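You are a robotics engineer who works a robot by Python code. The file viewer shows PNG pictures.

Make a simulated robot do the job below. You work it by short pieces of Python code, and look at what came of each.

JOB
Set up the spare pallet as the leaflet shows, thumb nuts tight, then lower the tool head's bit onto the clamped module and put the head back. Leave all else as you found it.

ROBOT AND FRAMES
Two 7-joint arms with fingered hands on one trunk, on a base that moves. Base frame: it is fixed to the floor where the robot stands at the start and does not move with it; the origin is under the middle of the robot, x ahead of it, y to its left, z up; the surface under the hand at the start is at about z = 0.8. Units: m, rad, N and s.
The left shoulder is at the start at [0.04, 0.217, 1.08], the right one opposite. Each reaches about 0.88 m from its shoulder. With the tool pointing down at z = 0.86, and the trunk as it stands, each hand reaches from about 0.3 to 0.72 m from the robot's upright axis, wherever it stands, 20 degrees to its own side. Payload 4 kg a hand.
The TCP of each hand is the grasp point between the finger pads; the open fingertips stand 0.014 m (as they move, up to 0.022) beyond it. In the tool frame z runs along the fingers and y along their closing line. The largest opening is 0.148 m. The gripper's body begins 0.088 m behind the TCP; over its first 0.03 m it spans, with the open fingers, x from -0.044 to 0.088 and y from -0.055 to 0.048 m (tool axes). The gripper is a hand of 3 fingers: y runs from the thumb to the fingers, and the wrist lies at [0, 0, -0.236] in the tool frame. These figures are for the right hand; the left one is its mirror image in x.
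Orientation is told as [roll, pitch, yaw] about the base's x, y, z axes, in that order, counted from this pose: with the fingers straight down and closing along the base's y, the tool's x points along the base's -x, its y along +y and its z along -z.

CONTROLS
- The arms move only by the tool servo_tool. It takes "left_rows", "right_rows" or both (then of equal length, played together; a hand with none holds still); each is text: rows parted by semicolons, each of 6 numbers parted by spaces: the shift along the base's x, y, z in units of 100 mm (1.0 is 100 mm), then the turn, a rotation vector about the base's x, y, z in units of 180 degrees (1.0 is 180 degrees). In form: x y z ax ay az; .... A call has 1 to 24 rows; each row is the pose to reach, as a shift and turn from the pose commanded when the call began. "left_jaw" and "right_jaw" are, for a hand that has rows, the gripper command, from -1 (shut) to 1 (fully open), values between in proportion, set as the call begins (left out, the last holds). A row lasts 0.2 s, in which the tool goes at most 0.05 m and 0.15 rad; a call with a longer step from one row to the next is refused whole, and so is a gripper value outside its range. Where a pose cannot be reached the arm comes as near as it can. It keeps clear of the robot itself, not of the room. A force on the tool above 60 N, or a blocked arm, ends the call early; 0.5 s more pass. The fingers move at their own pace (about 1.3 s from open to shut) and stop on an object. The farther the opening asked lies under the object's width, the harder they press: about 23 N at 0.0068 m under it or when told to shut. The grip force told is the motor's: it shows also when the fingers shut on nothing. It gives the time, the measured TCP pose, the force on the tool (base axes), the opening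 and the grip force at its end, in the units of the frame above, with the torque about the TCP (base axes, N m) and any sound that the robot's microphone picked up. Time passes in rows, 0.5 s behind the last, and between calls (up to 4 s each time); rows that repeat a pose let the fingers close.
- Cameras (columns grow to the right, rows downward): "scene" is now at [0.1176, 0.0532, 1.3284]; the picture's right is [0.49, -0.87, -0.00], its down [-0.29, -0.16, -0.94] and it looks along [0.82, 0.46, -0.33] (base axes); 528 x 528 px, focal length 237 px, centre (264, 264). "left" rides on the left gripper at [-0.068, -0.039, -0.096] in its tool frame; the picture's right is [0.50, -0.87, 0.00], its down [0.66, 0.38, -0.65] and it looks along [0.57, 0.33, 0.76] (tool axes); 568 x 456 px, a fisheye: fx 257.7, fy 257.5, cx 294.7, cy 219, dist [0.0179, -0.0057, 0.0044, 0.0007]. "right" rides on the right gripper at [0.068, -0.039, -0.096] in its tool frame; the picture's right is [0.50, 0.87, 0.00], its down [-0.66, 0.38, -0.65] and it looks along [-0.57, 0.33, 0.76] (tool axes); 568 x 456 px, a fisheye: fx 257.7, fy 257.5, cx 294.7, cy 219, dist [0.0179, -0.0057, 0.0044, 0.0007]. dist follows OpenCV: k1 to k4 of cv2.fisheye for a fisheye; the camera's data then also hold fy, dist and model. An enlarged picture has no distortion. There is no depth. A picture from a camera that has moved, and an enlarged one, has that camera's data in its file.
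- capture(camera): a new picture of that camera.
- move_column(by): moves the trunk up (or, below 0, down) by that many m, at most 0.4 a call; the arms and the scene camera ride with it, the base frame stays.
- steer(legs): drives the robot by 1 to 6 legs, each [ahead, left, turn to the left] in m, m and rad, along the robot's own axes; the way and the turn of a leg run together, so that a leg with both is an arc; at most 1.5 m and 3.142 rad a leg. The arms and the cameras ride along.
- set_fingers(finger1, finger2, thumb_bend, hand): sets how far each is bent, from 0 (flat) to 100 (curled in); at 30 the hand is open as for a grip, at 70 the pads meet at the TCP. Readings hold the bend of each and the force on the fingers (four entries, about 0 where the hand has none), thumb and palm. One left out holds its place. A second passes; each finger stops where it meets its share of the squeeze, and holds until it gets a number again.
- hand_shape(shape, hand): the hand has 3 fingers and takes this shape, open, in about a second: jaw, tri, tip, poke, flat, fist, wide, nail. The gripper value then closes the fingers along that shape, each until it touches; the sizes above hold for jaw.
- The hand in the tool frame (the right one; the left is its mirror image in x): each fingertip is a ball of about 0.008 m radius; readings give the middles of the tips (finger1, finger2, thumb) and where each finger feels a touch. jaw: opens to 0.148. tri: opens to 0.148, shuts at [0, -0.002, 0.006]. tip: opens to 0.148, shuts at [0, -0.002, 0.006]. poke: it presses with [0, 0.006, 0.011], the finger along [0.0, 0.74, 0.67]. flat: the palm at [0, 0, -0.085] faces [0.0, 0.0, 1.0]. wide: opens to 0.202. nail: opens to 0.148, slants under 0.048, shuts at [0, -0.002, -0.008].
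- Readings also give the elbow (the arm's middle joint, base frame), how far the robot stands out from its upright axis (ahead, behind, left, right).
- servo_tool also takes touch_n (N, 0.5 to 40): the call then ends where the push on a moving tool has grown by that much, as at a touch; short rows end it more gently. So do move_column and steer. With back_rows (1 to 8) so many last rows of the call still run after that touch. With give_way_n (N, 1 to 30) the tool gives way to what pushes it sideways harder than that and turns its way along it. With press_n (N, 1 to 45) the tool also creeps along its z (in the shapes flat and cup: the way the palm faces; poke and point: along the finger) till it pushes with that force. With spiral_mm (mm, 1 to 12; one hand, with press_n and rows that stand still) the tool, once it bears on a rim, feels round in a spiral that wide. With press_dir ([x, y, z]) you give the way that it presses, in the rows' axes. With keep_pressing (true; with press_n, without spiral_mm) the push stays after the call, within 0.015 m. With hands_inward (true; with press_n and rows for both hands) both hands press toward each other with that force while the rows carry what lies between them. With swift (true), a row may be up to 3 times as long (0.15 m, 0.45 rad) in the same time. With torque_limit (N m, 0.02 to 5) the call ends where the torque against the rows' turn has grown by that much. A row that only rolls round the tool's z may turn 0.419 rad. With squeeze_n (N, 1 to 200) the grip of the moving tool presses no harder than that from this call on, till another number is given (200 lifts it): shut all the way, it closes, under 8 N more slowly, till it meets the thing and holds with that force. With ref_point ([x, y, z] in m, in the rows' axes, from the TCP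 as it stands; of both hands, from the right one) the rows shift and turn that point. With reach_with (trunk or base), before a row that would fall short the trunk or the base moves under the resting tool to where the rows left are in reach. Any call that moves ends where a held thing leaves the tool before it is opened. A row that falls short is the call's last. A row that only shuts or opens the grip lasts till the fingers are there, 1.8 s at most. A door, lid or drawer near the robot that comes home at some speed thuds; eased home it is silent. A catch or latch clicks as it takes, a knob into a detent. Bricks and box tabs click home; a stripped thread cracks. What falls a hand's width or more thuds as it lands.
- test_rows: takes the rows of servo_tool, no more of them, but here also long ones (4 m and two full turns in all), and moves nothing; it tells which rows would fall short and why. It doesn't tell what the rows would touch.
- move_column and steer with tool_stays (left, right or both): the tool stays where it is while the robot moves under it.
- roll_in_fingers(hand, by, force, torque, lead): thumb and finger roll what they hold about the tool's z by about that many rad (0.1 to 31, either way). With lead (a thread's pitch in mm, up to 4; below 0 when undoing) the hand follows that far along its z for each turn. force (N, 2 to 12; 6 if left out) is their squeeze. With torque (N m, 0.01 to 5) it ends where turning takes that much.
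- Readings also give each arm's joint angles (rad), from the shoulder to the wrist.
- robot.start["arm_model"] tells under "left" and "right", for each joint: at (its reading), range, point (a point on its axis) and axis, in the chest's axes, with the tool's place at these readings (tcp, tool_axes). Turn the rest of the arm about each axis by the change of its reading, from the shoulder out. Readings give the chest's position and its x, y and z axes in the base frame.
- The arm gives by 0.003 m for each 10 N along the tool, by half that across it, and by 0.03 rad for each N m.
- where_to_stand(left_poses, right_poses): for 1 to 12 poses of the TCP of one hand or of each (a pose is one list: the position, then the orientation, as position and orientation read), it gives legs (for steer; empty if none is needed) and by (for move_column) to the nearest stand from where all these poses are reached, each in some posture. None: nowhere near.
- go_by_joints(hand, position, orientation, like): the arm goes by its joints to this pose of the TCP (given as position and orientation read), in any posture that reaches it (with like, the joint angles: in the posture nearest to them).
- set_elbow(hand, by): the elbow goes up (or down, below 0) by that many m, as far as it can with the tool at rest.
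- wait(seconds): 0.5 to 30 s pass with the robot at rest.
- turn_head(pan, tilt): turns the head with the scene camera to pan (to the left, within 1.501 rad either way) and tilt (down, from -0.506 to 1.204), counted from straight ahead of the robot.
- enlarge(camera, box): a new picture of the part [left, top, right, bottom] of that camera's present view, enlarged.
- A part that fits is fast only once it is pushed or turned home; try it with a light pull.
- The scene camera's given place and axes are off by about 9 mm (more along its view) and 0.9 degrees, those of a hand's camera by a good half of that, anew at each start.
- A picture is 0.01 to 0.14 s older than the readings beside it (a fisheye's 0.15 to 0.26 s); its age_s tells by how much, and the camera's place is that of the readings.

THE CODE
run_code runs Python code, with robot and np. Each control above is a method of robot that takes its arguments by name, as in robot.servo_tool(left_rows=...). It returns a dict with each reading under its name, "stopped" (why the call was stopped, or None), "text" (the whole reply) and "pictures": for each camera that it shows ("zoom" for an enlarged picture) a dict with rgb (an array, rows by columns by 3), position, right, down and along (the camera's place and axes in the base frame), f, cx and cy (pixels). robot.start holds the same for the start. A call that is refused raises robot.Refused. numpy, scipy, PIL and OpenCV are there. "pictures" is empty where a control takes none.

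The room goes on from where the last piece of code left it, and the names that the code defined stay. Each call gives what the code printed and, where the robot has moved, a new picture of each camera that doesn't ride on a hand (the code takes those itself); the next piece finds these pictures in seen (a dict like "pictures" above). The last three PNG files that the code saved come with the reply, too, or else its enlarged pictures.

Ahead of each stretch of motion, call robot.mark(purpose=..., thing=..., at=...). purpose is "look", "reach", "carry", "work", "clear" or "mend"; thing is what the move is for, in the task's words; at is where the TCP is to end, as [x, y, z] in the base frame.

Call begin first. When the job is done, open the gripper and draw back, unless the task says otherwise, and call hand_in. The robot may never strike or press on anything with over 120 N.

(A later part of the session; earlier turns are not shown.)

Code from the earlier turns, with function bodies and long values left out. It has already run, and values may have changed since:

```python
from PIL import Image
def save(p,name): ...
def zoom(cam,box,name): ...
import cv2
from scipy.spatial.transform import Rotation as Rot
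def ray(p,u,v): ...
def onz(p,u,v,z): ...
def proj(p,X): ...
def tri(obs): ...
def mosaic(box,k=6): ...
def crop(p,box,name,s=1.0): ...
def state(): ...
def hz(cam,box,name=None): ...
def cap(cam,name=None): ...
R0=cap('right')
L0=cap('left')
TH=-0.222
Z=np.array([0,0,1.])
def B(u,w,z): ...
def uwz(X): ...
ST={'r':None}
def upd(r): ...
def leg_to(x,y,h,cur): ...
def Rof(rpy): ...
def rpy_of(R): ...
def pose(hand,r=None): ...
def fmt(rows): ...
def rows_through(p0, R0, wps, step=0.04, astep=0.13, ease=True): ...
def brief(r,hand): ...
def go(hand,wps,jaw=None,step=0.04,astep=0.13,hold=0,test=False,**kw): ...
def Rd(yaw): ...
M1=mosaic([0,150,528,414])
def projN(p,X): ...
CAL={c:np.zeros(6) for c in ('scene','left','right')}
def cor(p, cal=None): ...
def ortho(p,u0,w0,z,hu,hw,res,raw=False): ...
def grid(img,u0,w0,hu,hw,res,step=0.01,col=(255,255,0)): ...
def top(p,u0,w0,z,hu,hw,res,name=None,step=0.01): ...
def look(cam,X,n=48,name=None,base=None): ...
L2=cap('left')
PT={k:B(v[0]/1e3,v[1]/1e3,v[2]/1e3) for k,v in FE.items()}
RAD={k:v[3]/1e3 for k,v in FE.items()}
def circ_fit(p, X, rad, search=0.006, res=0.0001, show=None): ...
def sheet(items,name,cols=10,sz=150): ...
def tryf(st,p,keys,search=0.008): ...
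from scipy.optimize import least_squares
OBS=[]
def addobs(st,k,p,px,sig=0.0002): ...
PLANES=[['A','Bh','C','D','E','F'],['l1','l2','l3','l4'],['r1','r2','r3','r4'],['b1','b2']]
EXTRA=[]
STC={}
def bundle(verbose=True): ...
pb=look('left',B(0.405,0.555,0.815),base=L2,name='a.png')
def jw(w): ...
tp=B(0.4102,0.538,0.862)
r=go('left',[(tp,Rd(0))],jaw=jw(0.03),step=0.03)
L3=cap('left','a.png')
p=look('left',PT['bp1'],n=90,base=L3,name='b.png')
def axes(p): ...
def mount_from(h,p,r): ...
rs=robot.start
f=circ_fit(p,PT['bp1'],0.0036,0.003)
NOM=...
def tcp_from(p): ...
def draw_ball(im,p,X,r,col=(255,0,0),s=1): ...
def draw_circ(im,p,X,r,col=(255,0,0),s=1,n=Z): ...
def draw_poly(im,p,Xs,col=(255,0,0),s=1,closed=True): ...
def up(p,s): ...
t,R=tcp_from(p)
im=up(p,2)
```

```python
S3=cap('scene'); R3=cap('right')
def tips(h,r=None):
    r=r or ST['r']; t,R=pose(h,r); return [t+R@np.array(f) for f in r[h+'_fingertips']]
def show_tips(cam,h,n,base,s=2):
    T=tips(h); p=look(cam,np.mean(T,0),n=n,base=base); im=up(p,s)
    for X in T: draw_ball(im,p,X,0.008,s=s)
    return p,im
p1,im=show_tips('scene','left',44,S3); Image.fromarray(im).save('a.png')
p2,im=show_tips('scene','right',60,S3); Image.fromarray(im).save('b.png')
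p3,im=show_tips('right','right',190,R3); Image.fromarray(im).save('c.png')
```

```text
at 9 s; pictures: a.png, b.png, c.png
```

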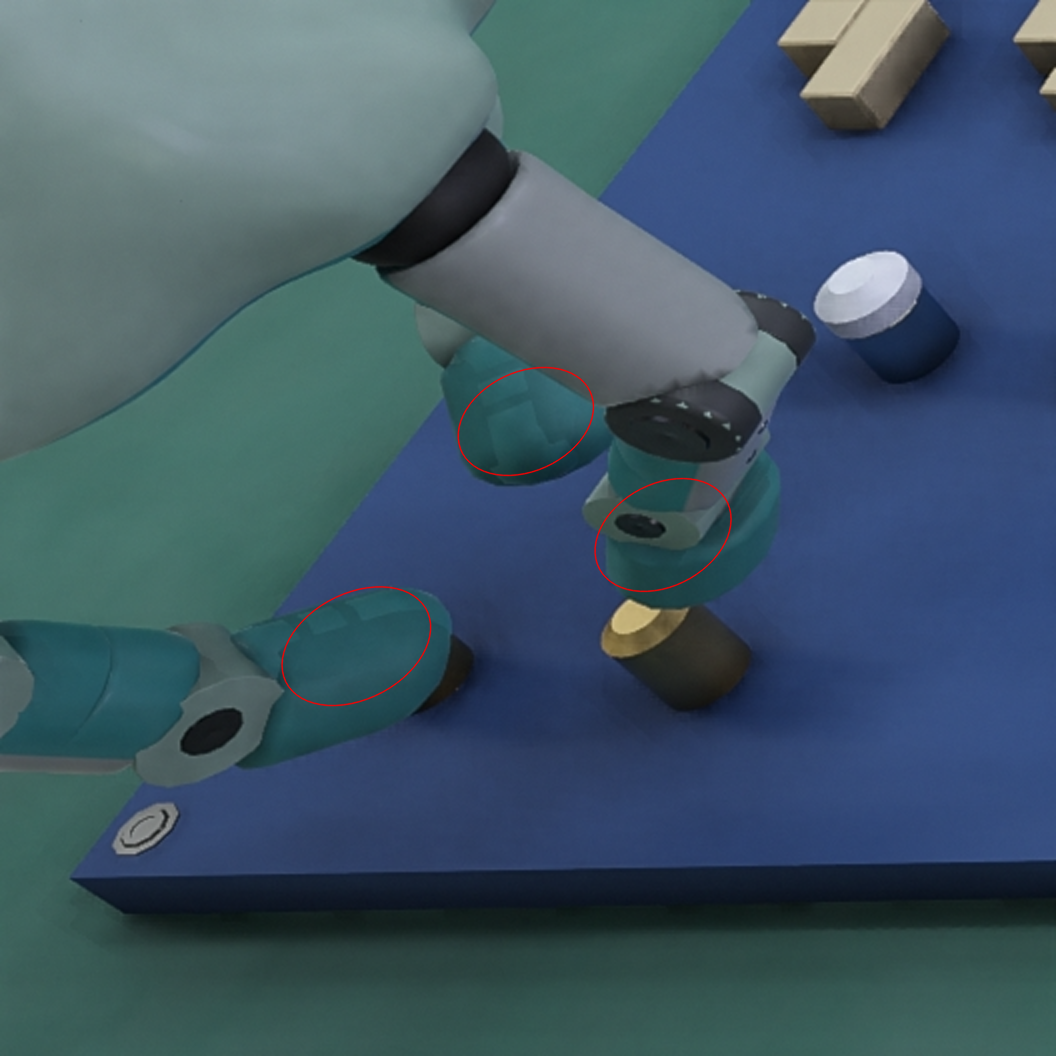

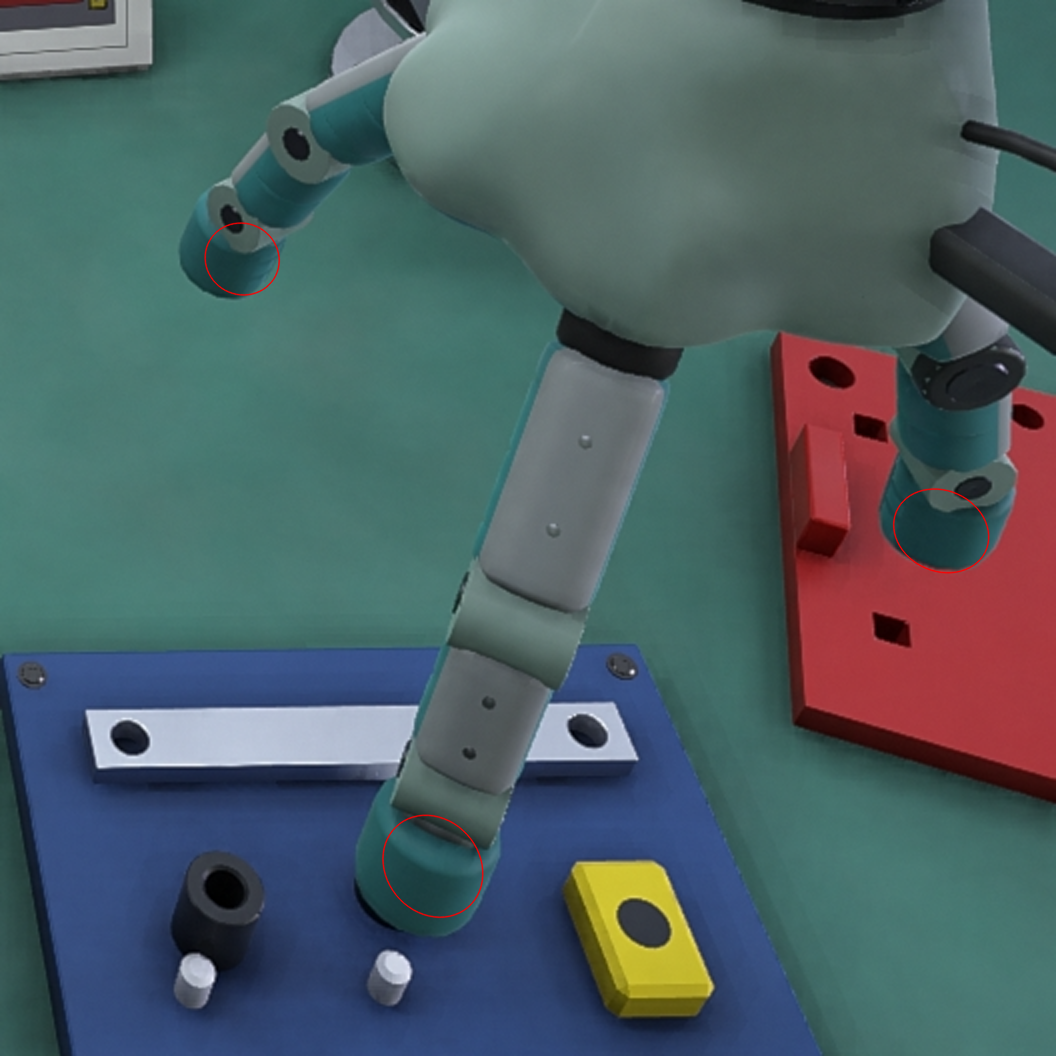

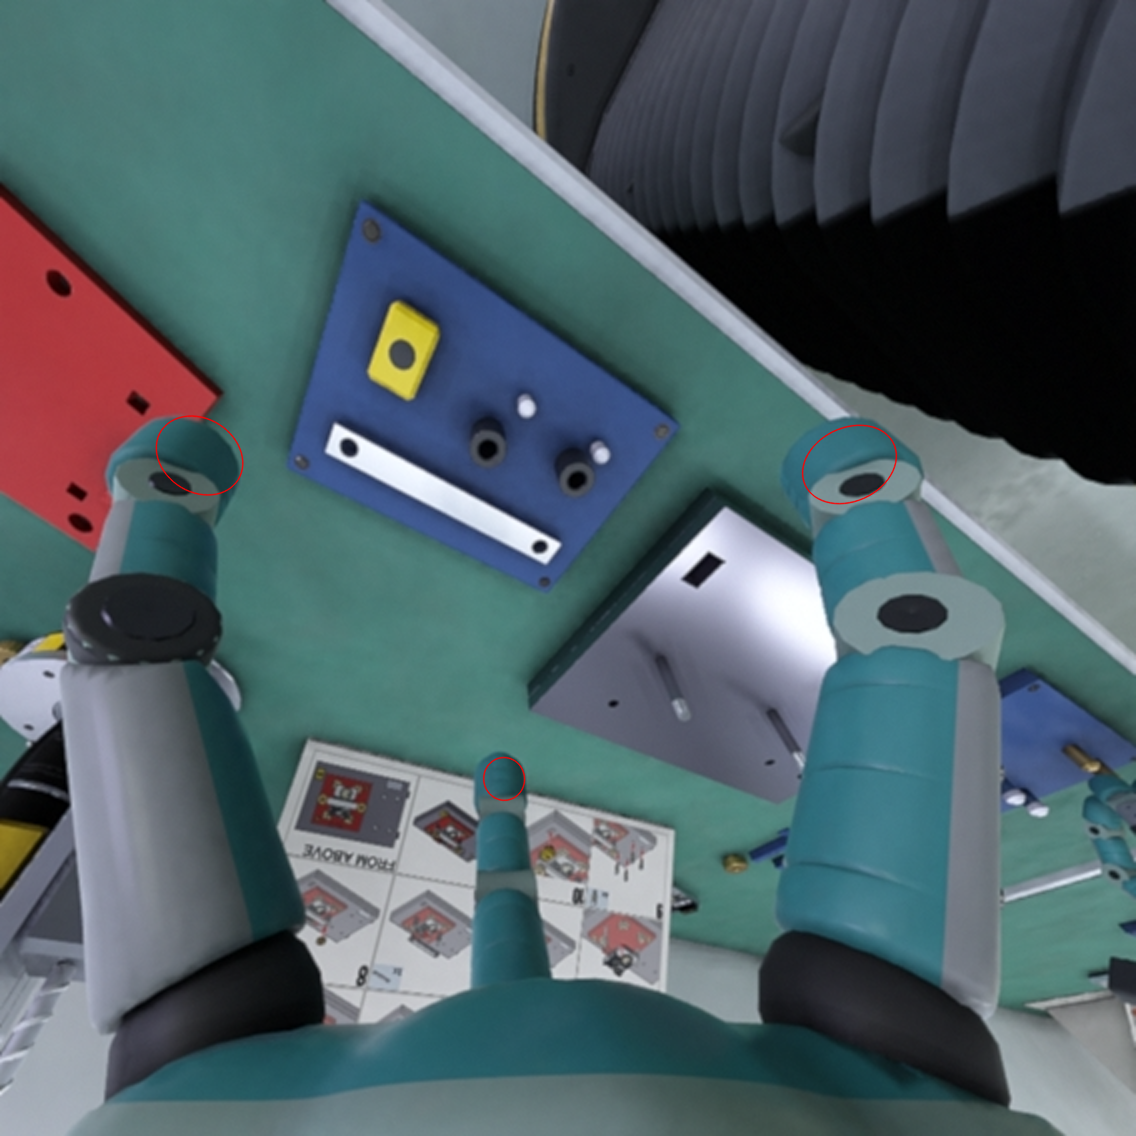

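```python
RAD['bp1']=RAD['bp2']=0.0036
cands=[]
for k in ['l1','l3','l4']: tryf('L3',look('left',PT[k],base=L3),[k],0.004)
tryf('L3',look('left',PT['bp1']+B(-0.001,0,0),base=L3),['bp1'],0.0016)
tryf('L2',pb,['bp1','bp2'],0.001); tryf('M1',M1,['bp1','bp2'],0.001)
for k in ['l1','l2','l3','l4','A','E','F','r3']: tryf('S3',look('scene',PT[k],n=44,base=S3),[k],0.003)
sheet([('%d %s %s'%(n,c[0],c[1]),c[3]['im']) for n,c in enumerate(cands)],'a.png',8,180)
pL=hz('left',[130,130,450,260]); Image.fromarray(up(pL,2.5)).save('b.png')
pS=hz('scene',[0,335,88,423]); Image.fromarray(up(pS,2.5)).save('c.png')
```

```text
at 9 s; pictures: a.png, b.png, c.png
```

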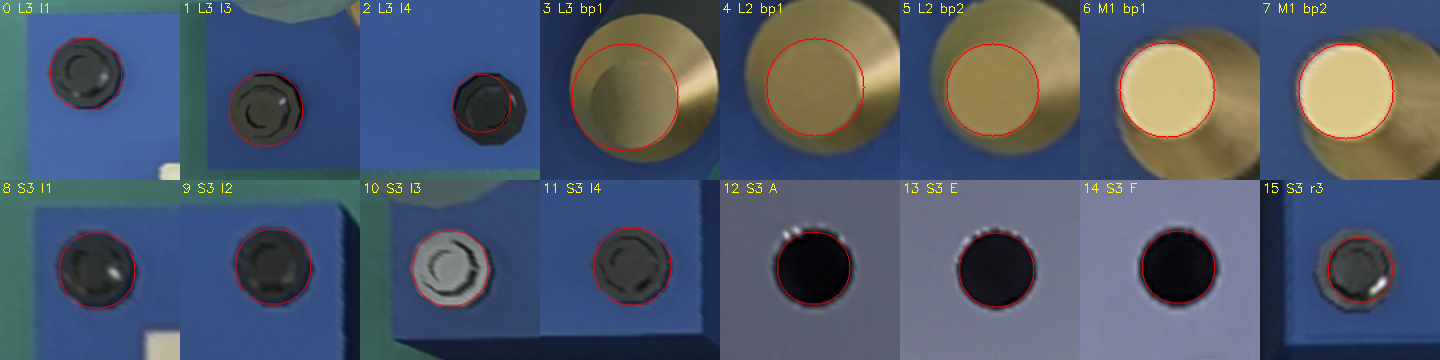

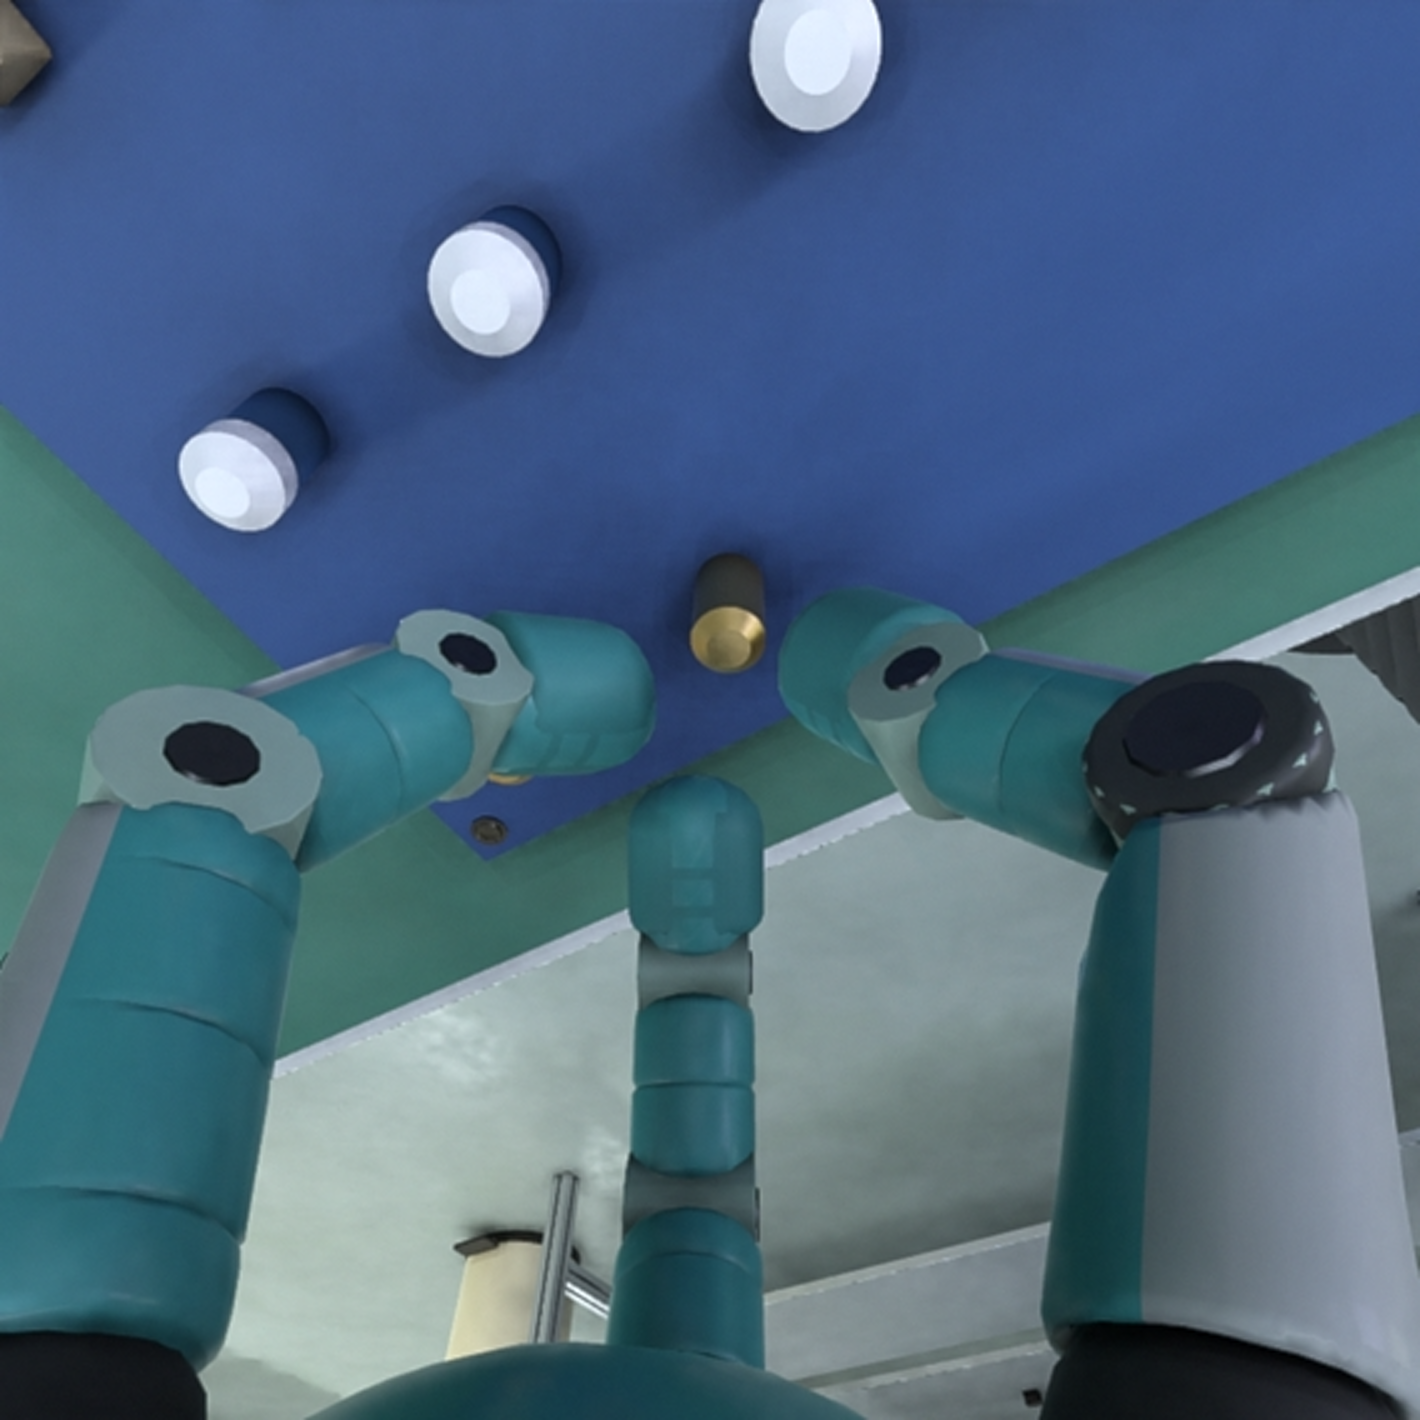

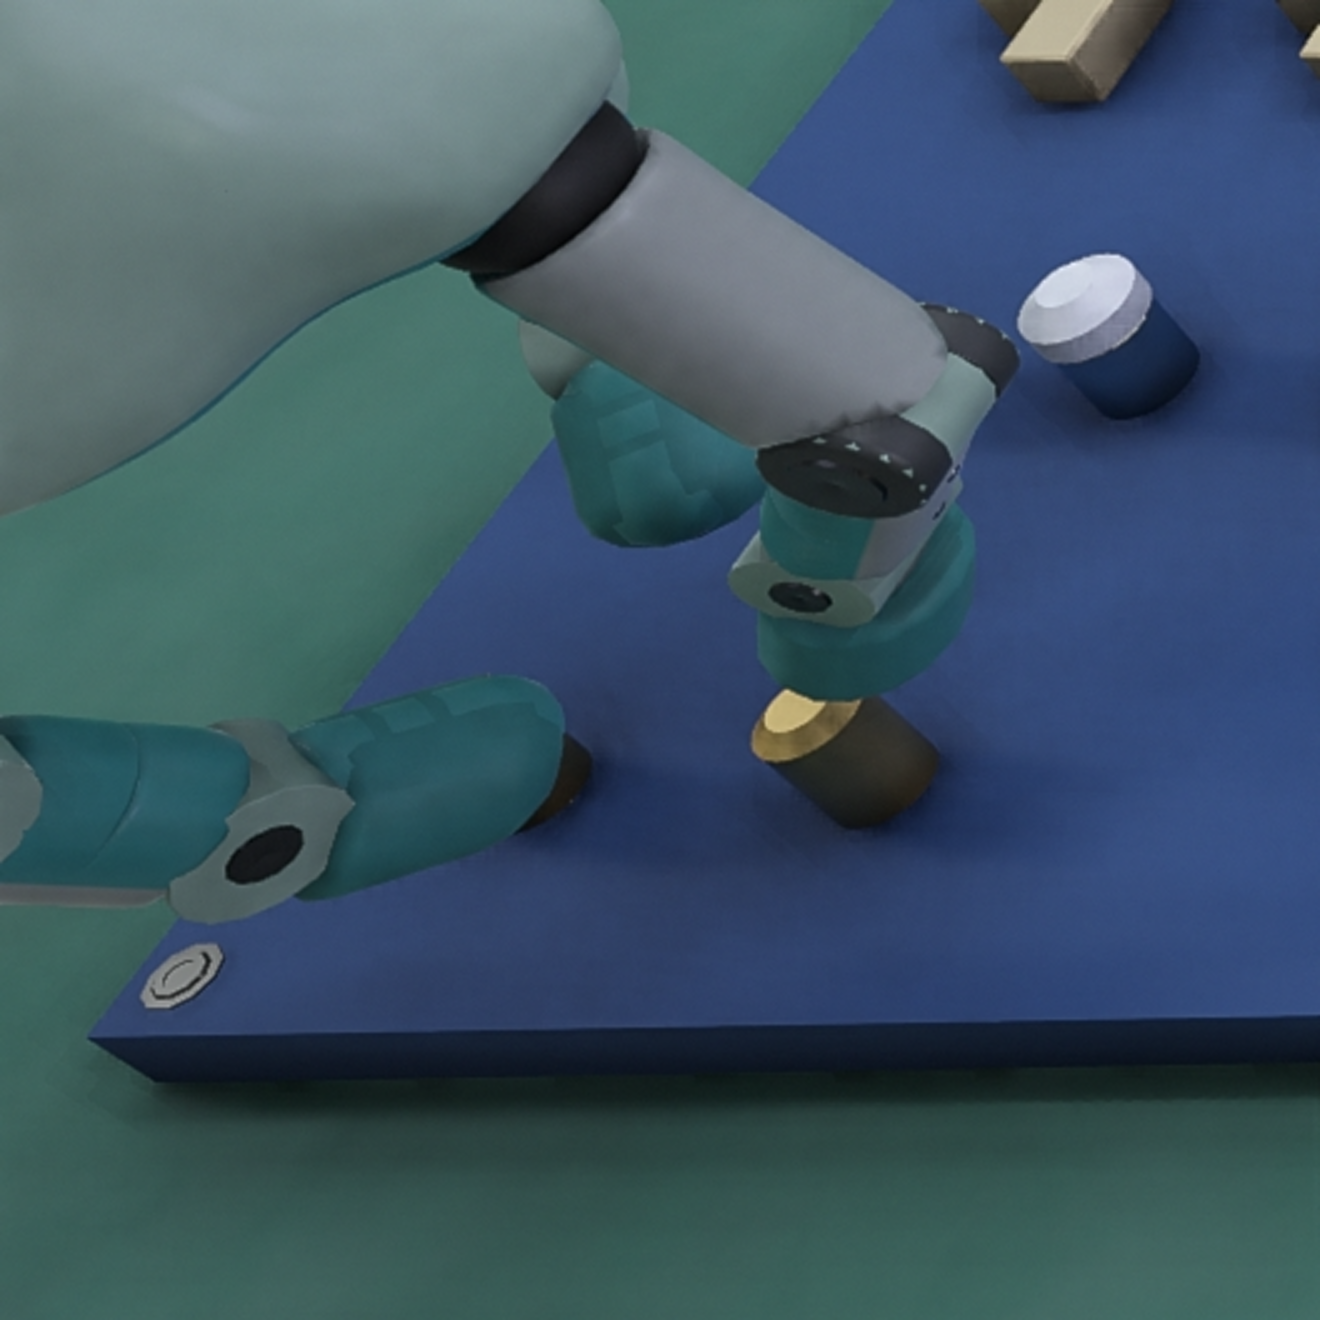

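```python
for n,(st,k,p,f) in enumerate(cands):
    if n in (2,3,15): continue
    addobs(st,k,p,f['px'],0.0004 if k[0] in 'lr' else 0.0002)
pR=hz('right',[250,275,360,395]); Image.fromarray(up(pR,2)).save('a.png')
pL2=hz('left',[215,200,355,355]); Image.fromarray(up(pL2,2)).save('b.png')
for p in (pR,pL2): print(p['f'],p['cx'],p['cy'])
t,R=tcp_from(L2); im=up(M1,1)
for ft in robot.start['left_fingertips']: draw_ball(im,M1,t+R@np.array(ft),0.008)
Image.fromarray(im).crop((0,400,800,1300)).save('c.png')
```

```text
937.3 237.3 -207.2
838.6 321.3 63.8
at 9 s; pictures: a.png, b.png, c.png
```

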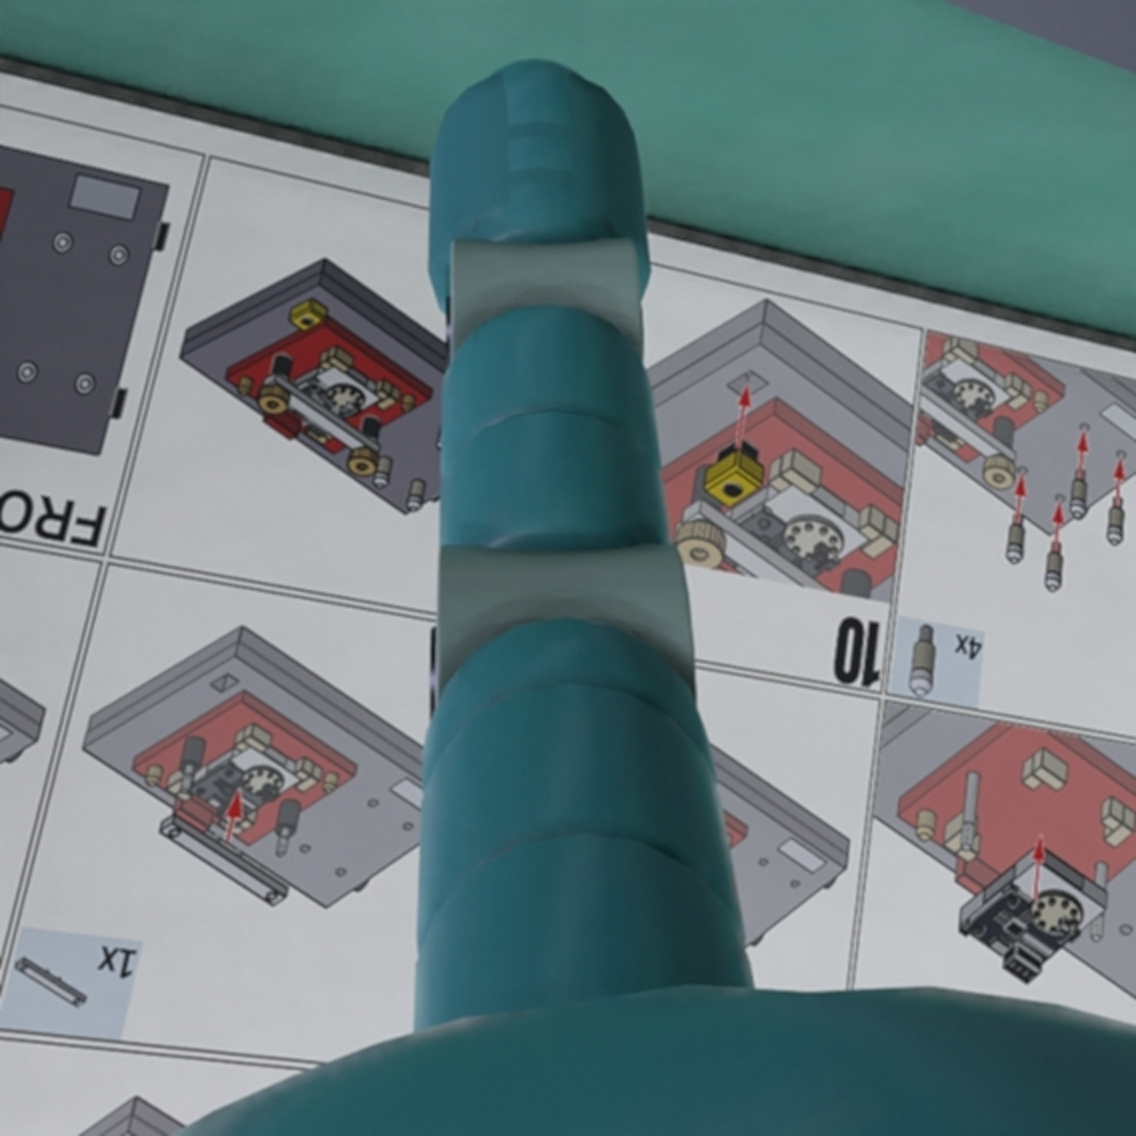

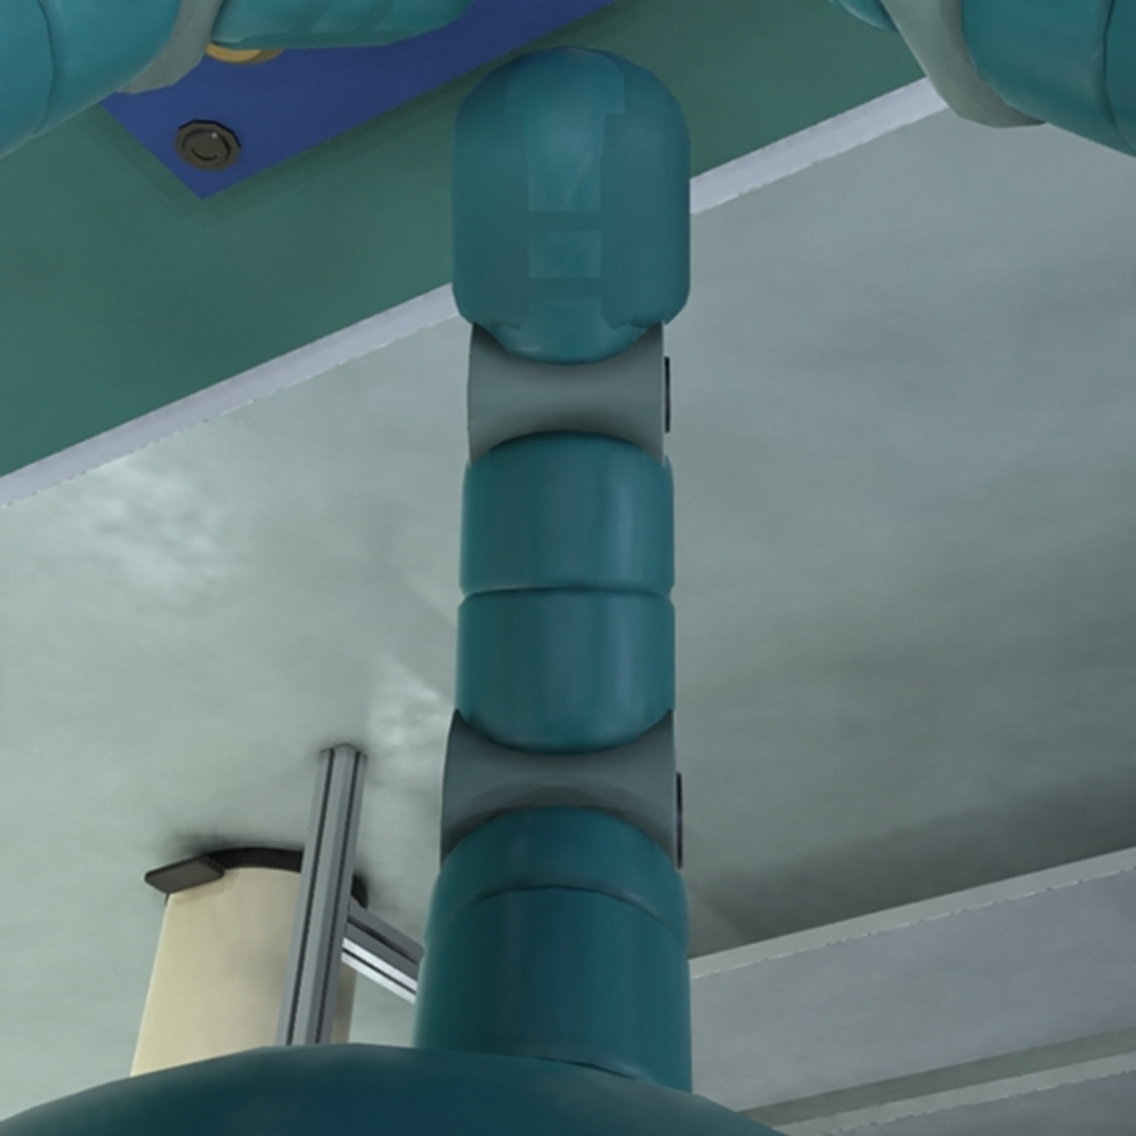

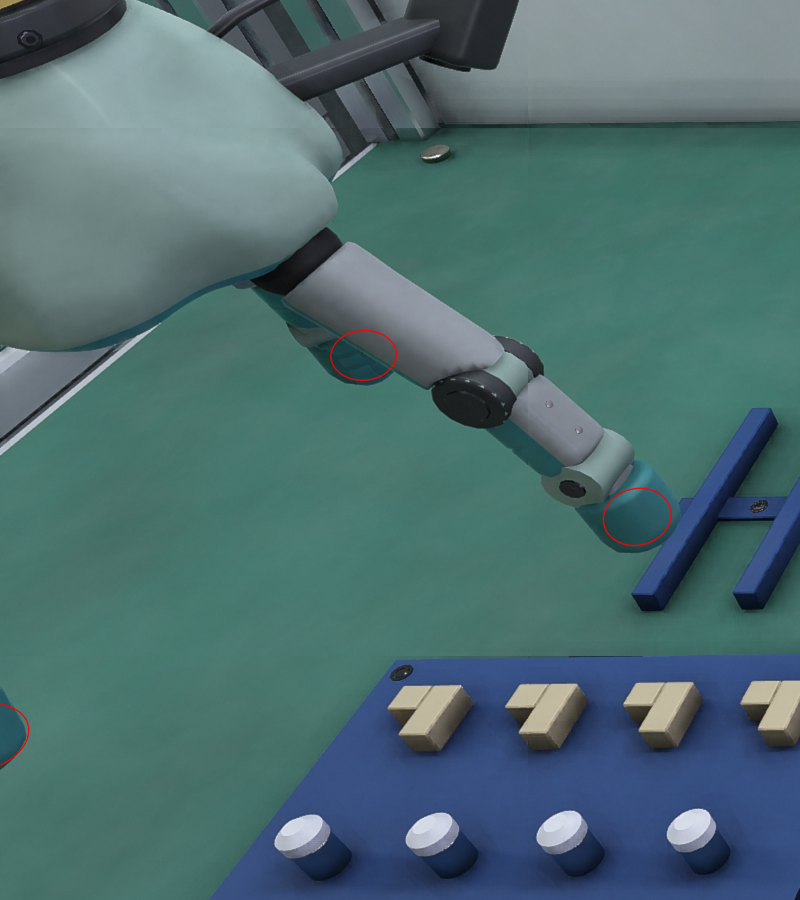

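```python
def mount_priors(x):
    L=x[6:12];Rr=x[12:18]
    lat=lambda c,y,z: c[3]+c[1]*z-c[2]*y
    dn=lambda c,z: c[4]-c[0]*z
    return np.array([(lat(L,0.005,0.14)-0.0060)/0.0004,(lat(L,0.06,0.139)-0.0068)/0.0005,(lat(Rr,0.055,0.18)+0.0062)/0.0004,(lat(Rr,0.075,0.139)+0.0068)/0.0005,
      (dn(L,0.107)-dn(Rr,0.107)-0.0044)/0.0007,(dn(L,0.18)-dn(Rr,0.18)-0.003)/0.0012,(L[5]-Rr[5]+0.0043)/0.001,dn(Rr,0.11)/0.002])
STP={'pos':0.0008,'rot':0.002}
HOOKS=[mount_priors]
def bundle(verbose=True,show=None):
    keys=sorted({o[1] for o in OBS}); sts=sorted({o[0] for o in OBS}); cams=['scene','left','right']
    x0=np.concatenate([CAL[c] for c in cams]+[PT[k] for k in keys]+[STC.get(s,np.zeros(6)) for s in sts])
    ki={k:18+3*i for i,k in enumerate(keys)}; si={s:18+3*len(keys)+6*i for i,s in enumerate(sts)}
    A=np.array([axes(o[2]) for o in OBS]); P=np.array([o[2]['position'] for o in OBS])
    D=np.array([ray(dict(o[2],right=np.array([1,0,0.]),down=np.array([0,1.,0]),along=np.array([0,0,1.])),*o[3])[1] for o in OBS])
    ci=np.array([cams.index(o[2]['cam'])*6 for o in OBS])[:,None]+np.arange(6); kk=np.array([ki[o[1]] for o in OBS])[:,None]+np.arange(3); ss=np.array([si[o[0]] for o in OBS])[:,None]+np.arange(6)
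    sg=np.array([o[4] for o in OBS]); sall=np.array([si[s] for s in sts])[:,None]+np.arange(6)
    def ro(x):
        c=x[ci]+x[ss]; A2=A@Rot.from_rotvec(c[:,:3]).as_matrix(); o=P+np.einsum('nij,nj->ni',A,c[:,3:]); d=np.einsum('nij,nj->ni',A2,D)
        v=x[kk]-o; return v-d*(v*d).sum(1)[:,None]
    def res(x):
        R=[(ro(x)/sg[:,None]).ravel()]
        R.append(x[0:6]/np.array([.01]*3+[.006,.006,.01])); R.append(x[6:12]/np.array([.007]*3+[.005,.004,.005])); R.append(x[12:18]/np.array([.007]*3+[.005,.004,.005]))
        R.append((x[sall]/np.array([STP['rot']]*3+[STP['pos']]*3)).ravel())
        for pl in PLANES:
            z=np.array([x[ki[k]+2] for k in pl if k in ki])
            if len(z): R.append((z-z.mean())/0.0001)
        for k,ax,val,s in EXTRA:
            if k in ki: R.append([(x[ki[k]:ki[k]+3]@ax-val)/s])
        for h in HOOKS: R.append(h(x))
        return np.concatenate(R)
    o=least_squares(res,x0,loss='soft_l1',x_scale=0.001,f_scale=2.5); x=o.x
    cov=np.linalg.pinv(o.jac.T@o.jac); sd=np.sqrt(np.diag(cov))
    for i,c in enumerate(cams): CAL[c]=x[6*i:6*i+6].copy(); print(c,(CAL[c]*1e3).round(1),'+-',(sd[6*i:6*i+6]*1e3).round(1))
    for k in keys:
        PT[k]=x[ki[k]:ki[k]+3].copy()
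        if verbose or (show and k in show): print(k,(uwz(PT[k])*1e3).round(1),(sd[ki[k]:ki[k]+3]*1e3).round(1))
    for s in sts: STC[s]=x[si[s]:si[s]+6].copy()
    e=np.linalg.norm(ro(x),axis=1); print('rms mm',np.sqrt((e**2).mean())*1e3,[(OBS[i][0],OBS[i][1],round(float(e[i])*1e3,2)) for i in np.argsort(-e)[:5]])
    for s in sts:
        if verbose or (show and s in show): print(s,(STC[s]*1e3).round(1))
    print('mount',mount_priors(x).round(1))
PLANES.append(['bp1','bp2'])
bundle()
```

```text
scene [ -7.2   5.7   0.4   3.7   3.8 -10.4] +- [2.4 3.  2.5 1.4 2.1 2. ]
left [-2.7  1.4  0.8  6.1  2.4 -3.7] +- [3.6 3.5 3.2 0.6 1.6 2. ]
right [ 3.2  6.9 -4.8 -7.9 -0.7  0.1] +- [2.5 3.2 2.9 0.7 1.5 2. ]
A [546.2 337.8 825.3] [0.8 1.1 2.4]
Bh [546.9 293.9 825.3] [0.8 1.  2.4]
C [454.5 336.6 825.3] [0.7 0.9 2.4]
D [455.1 292.7 825.3] [0.7 0.9 2.4]
E [444.2 232.8 825.3] [0.7 0.8 2.4]
F [555.7 122.4 825.3] [1.  0.9 2.4]
b1 [474.5  -1.8 819.5] [1.2 0.8 2.4]
b2 [ 476.4 -117.9  819.5] [1.4 1.  2.5]
bp1 [407.  532.3 832.9] [1.  1.1 2.5]
bp2 [406.3 578.2 832.9] [1.1 1.3 2.5]
l1 [548.3 607.8 811.4] [1.2 1.6 2.5]
l2 [551.2 412.7 811.4] [0.8 1.2 2.5]
l3 [382.9 605.7 811.4] [1.2 1.4 2.5]
l4 [385.5 410.4 811.4] [0.8 0.9 2.5]
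r1 [497.3  18.6 812.1] [1.2 0.9 2.5]
r2 [ 499.6 -137.5  812.1] [1.6 1.2 2.5]
r3 [391.3  17.  812.1] [1.1 0.8 2.5]
r4 [ 393.7 -139.3  812.1] [1.5 1.1 2.5]
tag [ 424.3 -110.6  824.6] [1.4 1.  2.5]
rms mm 0.1804499630186542 [('L1', 'l3', 0.67), ('L1', 'l1', 0.55), ('M0', 'r1', 0.37), ('M1', 'r1', 0.35), ('M1', 'l4', 0.33)]
L0 [ 1.1 -0.9 -0.6 -0.3 -0.2 -0.7]
L1 [-1.7  1.6  1.   1.   0.5  0. ]
L2 [ 0.  -1.  -0.  -0.5  0.   0.1]
L3 [ 0.4  0.1  0.2 -0.3 -0.6  0.8]
M0 [ 0.2  0.1  0.3  0.3 -0.3 -0.2]
M1 [-0.2  0.3 -0.2 -0.2  0.1  0.1]
R0 [ 1.  -0.1 -1.3  0.3  0.1  0.4]
R1 [ 0.6 -0.   0.3 -1.  -0.4 -4.3]
R2 [-1.3  0.5  0.6  0.4  0.5  1.4]
S3 [-0.3 -0.2 -0.1  0.1  0.2  0.1]
mount [ 0.7 -1.1 -0.4  0.5 -1.   1.   0.4 -0.5]
at 9 s; pictures: none, as the robot has not moved
```

```python
OBS[:]=[o for o in OBS if o[0] not in ('R1','L1')]
bundle(False,show=['bp1','bp2','E','F','L3'])
def cors(p,st):
    return cor(p,{p['cam']:CAL[p['cam']]+STC.get(st,np.zeros(6))})
def true_tcp(p,st):
    q=cors(p,st); h=p['cam']; c=CAL[h]
    Rm=NOM[h][1]@Rot.from_rotvec(c[:3]).as_matrix(); tm=NOM[h][0]+NOM[h][1]@c[3:]
    R=axes(q)@Rm.T; return q['position']-R@tm,R
t,R=true_tcp(L3,'L3'); print(uwz(t),rpy_of(R))
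def rel(hand,d,dR=None,**kw):
    p0,R0=pose(hand); return go(hand,[(p0+np.array(d),R0 if dR is None else dR@R0)],**kw)
def grip(hand,w,n=1,**kw):
    r=upd(robot.servo_tool(**{hand+'_rows':'; '.join(['0 0 0 0 0 0']*n),hand+'_jaw':jw(w)},**kw)); brief(r,hand); print('   tips',r[hand+'_fingertips']); return r
tg=PT['bp1'].copy(); tg[2]=0.8312
d=tg-t; print(uwz(d))
p0,R0=pose('left')
r=go('left',[(p0+np.array([d[0],d[1],-0.012]),R0),(p0+d,R0)],step=0.012,touch_n=5)
L4=cap('left'); p=look('left',PT['bp1'],n=70,base=L4,name='a.png'); print(uwz(tcp_from(L4)[0]))
```

```text
scene [ -6.3   7.1   2.6   4.1   4.1 -11.1] +- [2.6 3.1 2.6 1.4 2.1 2. ]
left [ 0.4 -1.4  2.   6.5  2.8 -4.6] +- [3.7 3.7 3.3 0.6 1.6 2.1]
right [ 1.9  4.2 -3.1 -7.2 -0.9 -0.2] +- [2.7 3.3 3.2 0.7 1.5 2.1]
E [443.9 231.8 826.5] [0.7 0.9 2.5]
F [555.1 121.3 826.5] [1.1 1.  2.5]
bp1 [407.7 531.4 834. ] [1.  1.2 2.5]
bp2 [407.1 577.2 834. ] [1.2 1.3 2.5]
rms mm 0.15086959347271095 [('R0', 'l4', 0.4), ('M1', 'l4', 0.38), ('M0', 'r1', 0.37), ('M0', 'r4', 0.34), ('M1', 'r1', 0.34)]
L3 [ 0.2  0.2  0.5  0.  -0.5  0.5]
mount [ 0.8 -1.1 -0.3  0.7 -0.8  0.8 -0.  -0.6]
[0.4086 0.5361 0.8647] [-0.0025  0.0022 -0.2218]
[-0.0009 -0.0047 -0.0335]
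t 11.0 stop: None | left uwz [0.4083 0.5344 0.8302] rpy [-0.002, 0.002, -0.219] F [-0.4, 0.1, -0.3] M [0.01, 0.0, 0.01] w 0.0296 g 0.1 ff [0.0, 0.1, 0.1, 0.0, 0.0, 0.0]
    ["left joints allow a turn about the tool's z of: [1.571, -4.363]"]
[0.4079 0.5327 0.8313]
at 11 s; pictures: scene, a.png
```

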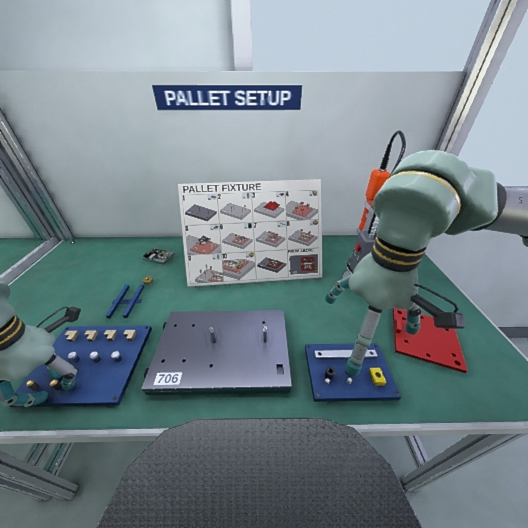

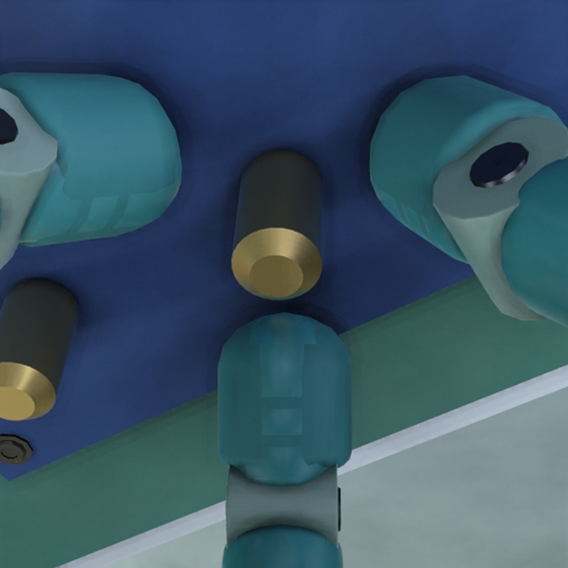

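```python
r=grip('left',0,squeeze_n=20)
print(r['text'])
L5=cap('left'); p=look('left',PT['bp1'],n=50,base=L5,name='a.png'); print(uwz(tcp_from(L5)[0]))
hz('scene',[0,335,88,423],'b.png');
```

```text
t 12.4 stop: None | left uwz [0.4082 0.534  0.83  ] rpy [-0.002, 0.002, -0.221] F [-0.1, -0.9, -0.3] M [-0.02, -0.01, -0.01] w 0.0067 g 14.0 ff [18.9, 17.8, 0.0, 0.1, 19.9, 0.0]
    ["left joints allow a turn about the tool's z of: [1.571, -4.363]"]
   tips [[-0.0098, 0.0062, 0.0053], [0.0088, 0.0052, 0.0059], [-0.0007, -0.0099, 0.0057]]
clock: 12.4
left_position: [0.5158, 0.431, 0.83]
left_orientation: [-0.002, 0.002, -0.221]
left_force: [-0.1, -0.9, -0.3]
left_mean force: [-0.25, -0.63, 0.31]
left_moment: [-0.02, -0.01, -0.01]
left_gripper_width: 0.0067
left_grip_force: 14.0
left_shape: jaw
left_bend: [68.0, 69.0, 68.0]
left_finger forces: [18.9, 17.8, 0.0, 0.1, 19.9, 0.0]
left_fingertips: [[-0.0098, 0.0062, 0.0053], [0.0088, 0.0052, 0.0059], [-0.0007, -0.0099, 0.0057]]
left_touch: [[-0.0053, 0.0036, 0.0064], [0.0042, 0.0034, 0.0049], [-0.001, -0.0051, 0.0061]]
left_joint angles: [1.449, 1.454, -1.48, 2.22, -2.204, 1.885, -1.41]
left_elbow: [0.3328, 0.6471, 1.0744]
right_position: [0.4157, -0.1483, 0.9618]
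right_orientation: [0.001, 0.0, -0.225]
right_force: [-0.1, -0.2, 0.5]
right_mean force: [0.21, 0.12, -0.1]
right_moment: [0.03, -0.01, 0.01]
right_gripper_width: 0.1476
right_grip_force: 0.0
right_shape: jaw
right_bend: [30.0, 30.0, 30.0]
right_finger forces: [0.0, 0.0, 0.0, 0.0, 0.0, 0.0]
right_fingertips: [[0.0707, 0.0406, 0.0057], [-0.0711, 0.0407, 0.0057], [0.0009, -0.0818, 0.007]]
right_joint angles: [1.82, 0.784, -1.436, 2.236, -1.958, 2.098, 2.344]
right_elbow: [0.2999, -0.4047, 1.1511]
left joints allow a turn about the tool's z of: [1.571, -4.363]
trunk travel left (down, up): [-0.25, 0.256]
robot x, y, heading: [0.0954, 0.1086, -0.221]
stands out: [0.449, 0.276, 0.645, 0.52]
chest position: [0.1025, 0.1081, 1.0801]
chest axes: [[0.9756, -0.2194, -0.0035], [0.2194, 0.9756, -0.0008], [0.0036, 0.0, 1.0]]
head pan, tilt: [0.0, 0.651]
[0.4079 0.5323 0.8312]
at 12 s; pictures: scene, a.png, b.png
```

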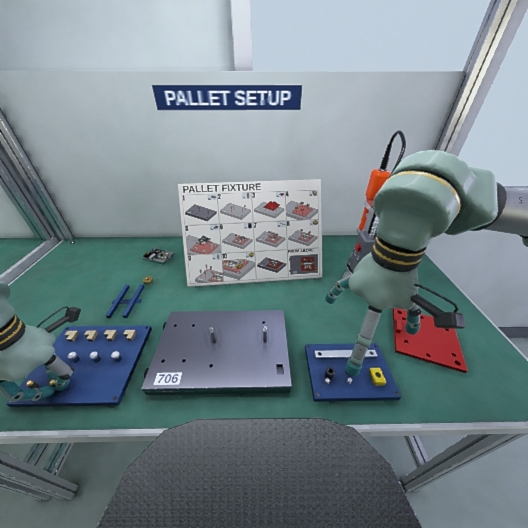

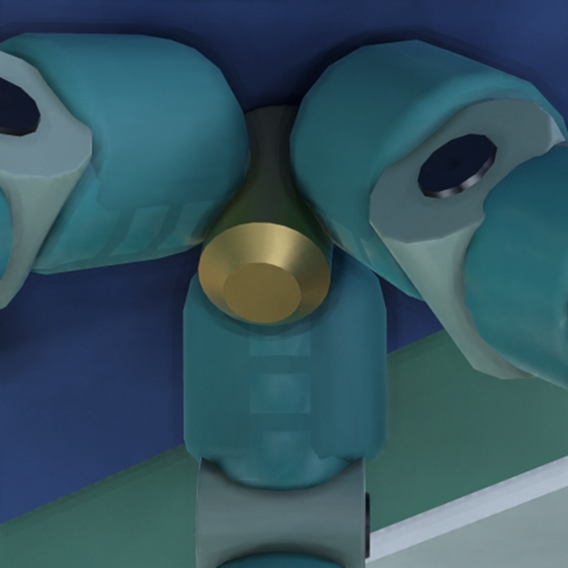

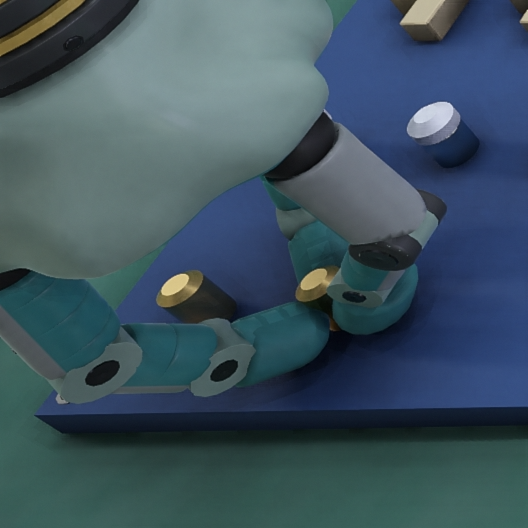

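```python
def here(hand):
    return tcp_from(cap(hand))
def goto(hand,wps,**kw):
    # waypoints are true poses; the rows count from the pose that the hand camera gives
    p0,R0=here(hand)
    rows=[];pa,Ra=p0,R0
    step=kw.pop('step',0.04); astep=kw.pop('astep',0.13); hold=kw.pop('hold',0); jaw=kw.pop('jaw',None); test=kw.pop('test',False)
    for wp in wps:
        pb=np.array(wp[0],float); Rb=Ra if wp[1] is None else wp[1]; s_=wp[2] if len(wp)>2 else step
        rv=Rot.from_matrix(Rb@Ra.T).as_rotvec()
        n=int(max(1,np.ceil(max(np.linalg.norm(pb-pa)/s_,np.linalg.norm(rv)/astep)-1e-6)))
        for k in range(1,n+1):
            s=k/n; p=pa+(pb-pa)*s; R=Rot.from_rotvec(rv*s).as_matrix()@Ra
            rows.append(list((p-p0)*10)+list(Rot.from_matrix(R@R0.T).as_rotvec()/np.pi))
        pa,Ra=pb,Rb
    rows+=[rows[-1]]*hold
    if test:
        t=robot.test_rows(**{hand+'_rows':fmt(rows[-24:] if len(rows)>24 else rows)}); print(len(rows),t['text']); return t
    a={hand+'_rows':fmt(rows)}
    if jaw is not None: a[hand+'_jaw']=jaw
    r=upd(robot.servo_tool(**a,**kw)); brief(r,hand)
    t,R=here(hand); print('   cam-tcp',(uwz(t)*1e3).round(1),(rpy_of(R)-[0,0,TH]).round(4),'aim',(uwz(pb)*1e3).round(1)); return r
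def atz(X,z): X=np.array(X,float).copy(); X[2]=z; return X
t0,Rg=here('left'); f=circ_fit(p,PT['bp1'],0.0036,0.0015); print(uwz(f['X']),f['r'])
G1=dict(t=t0,R=Rg,p=p); off=PT['bp1']-t0; print(uwz(off))
tE=atz(PT['E']-off,0.863)
robot.mark(purpose='carry',thing='first brass locating pin',at=list(atz(tE,0.845)))
r=goto('left',[(atz(t0,0.847),None,0.008),(atz(t0,0.872)+B(0.003,-0.015,0),None,0.03),(atz(tE,0.875)+B(-0.002,0.02,0),None,0.045),(tE,None,0.02)])
L6=cap('left','a.png'); p=look('left',PT['E']+Z*0.01,n=50,base=L6,name='b.png'); S6=cap('scene'); ps=look('scene',PT['E']+Z*0.02,n=44,base=S6,name='c.png')
```

```text
[0.4089 0.5305 0.834 ] 0.003960000000000001
[-0.0002 -0.0009  0.0028]
t 15.8 stop: None | left uwz [0.4432 0.2336 0.8614] rpy [0.0, 0.001, -0.221] F [-0.4, -0.2, -0.3] M [-0.02, 0.01, -0.03] w 0.0063 g 14.8 ff [15.0, 13.0, 0.0, 0.0, 15.3, 0.0]
    ["left joints allow a turn about the tool's z of: [2.618, -4.014]"]
   cam-tcp [443.3 232.2 860.5] [-0.0005  0.0011  0.0011] aim [444.1 232.7 863. ]
at 16 s; pictures: scene, a.png, b.png, c.png
```

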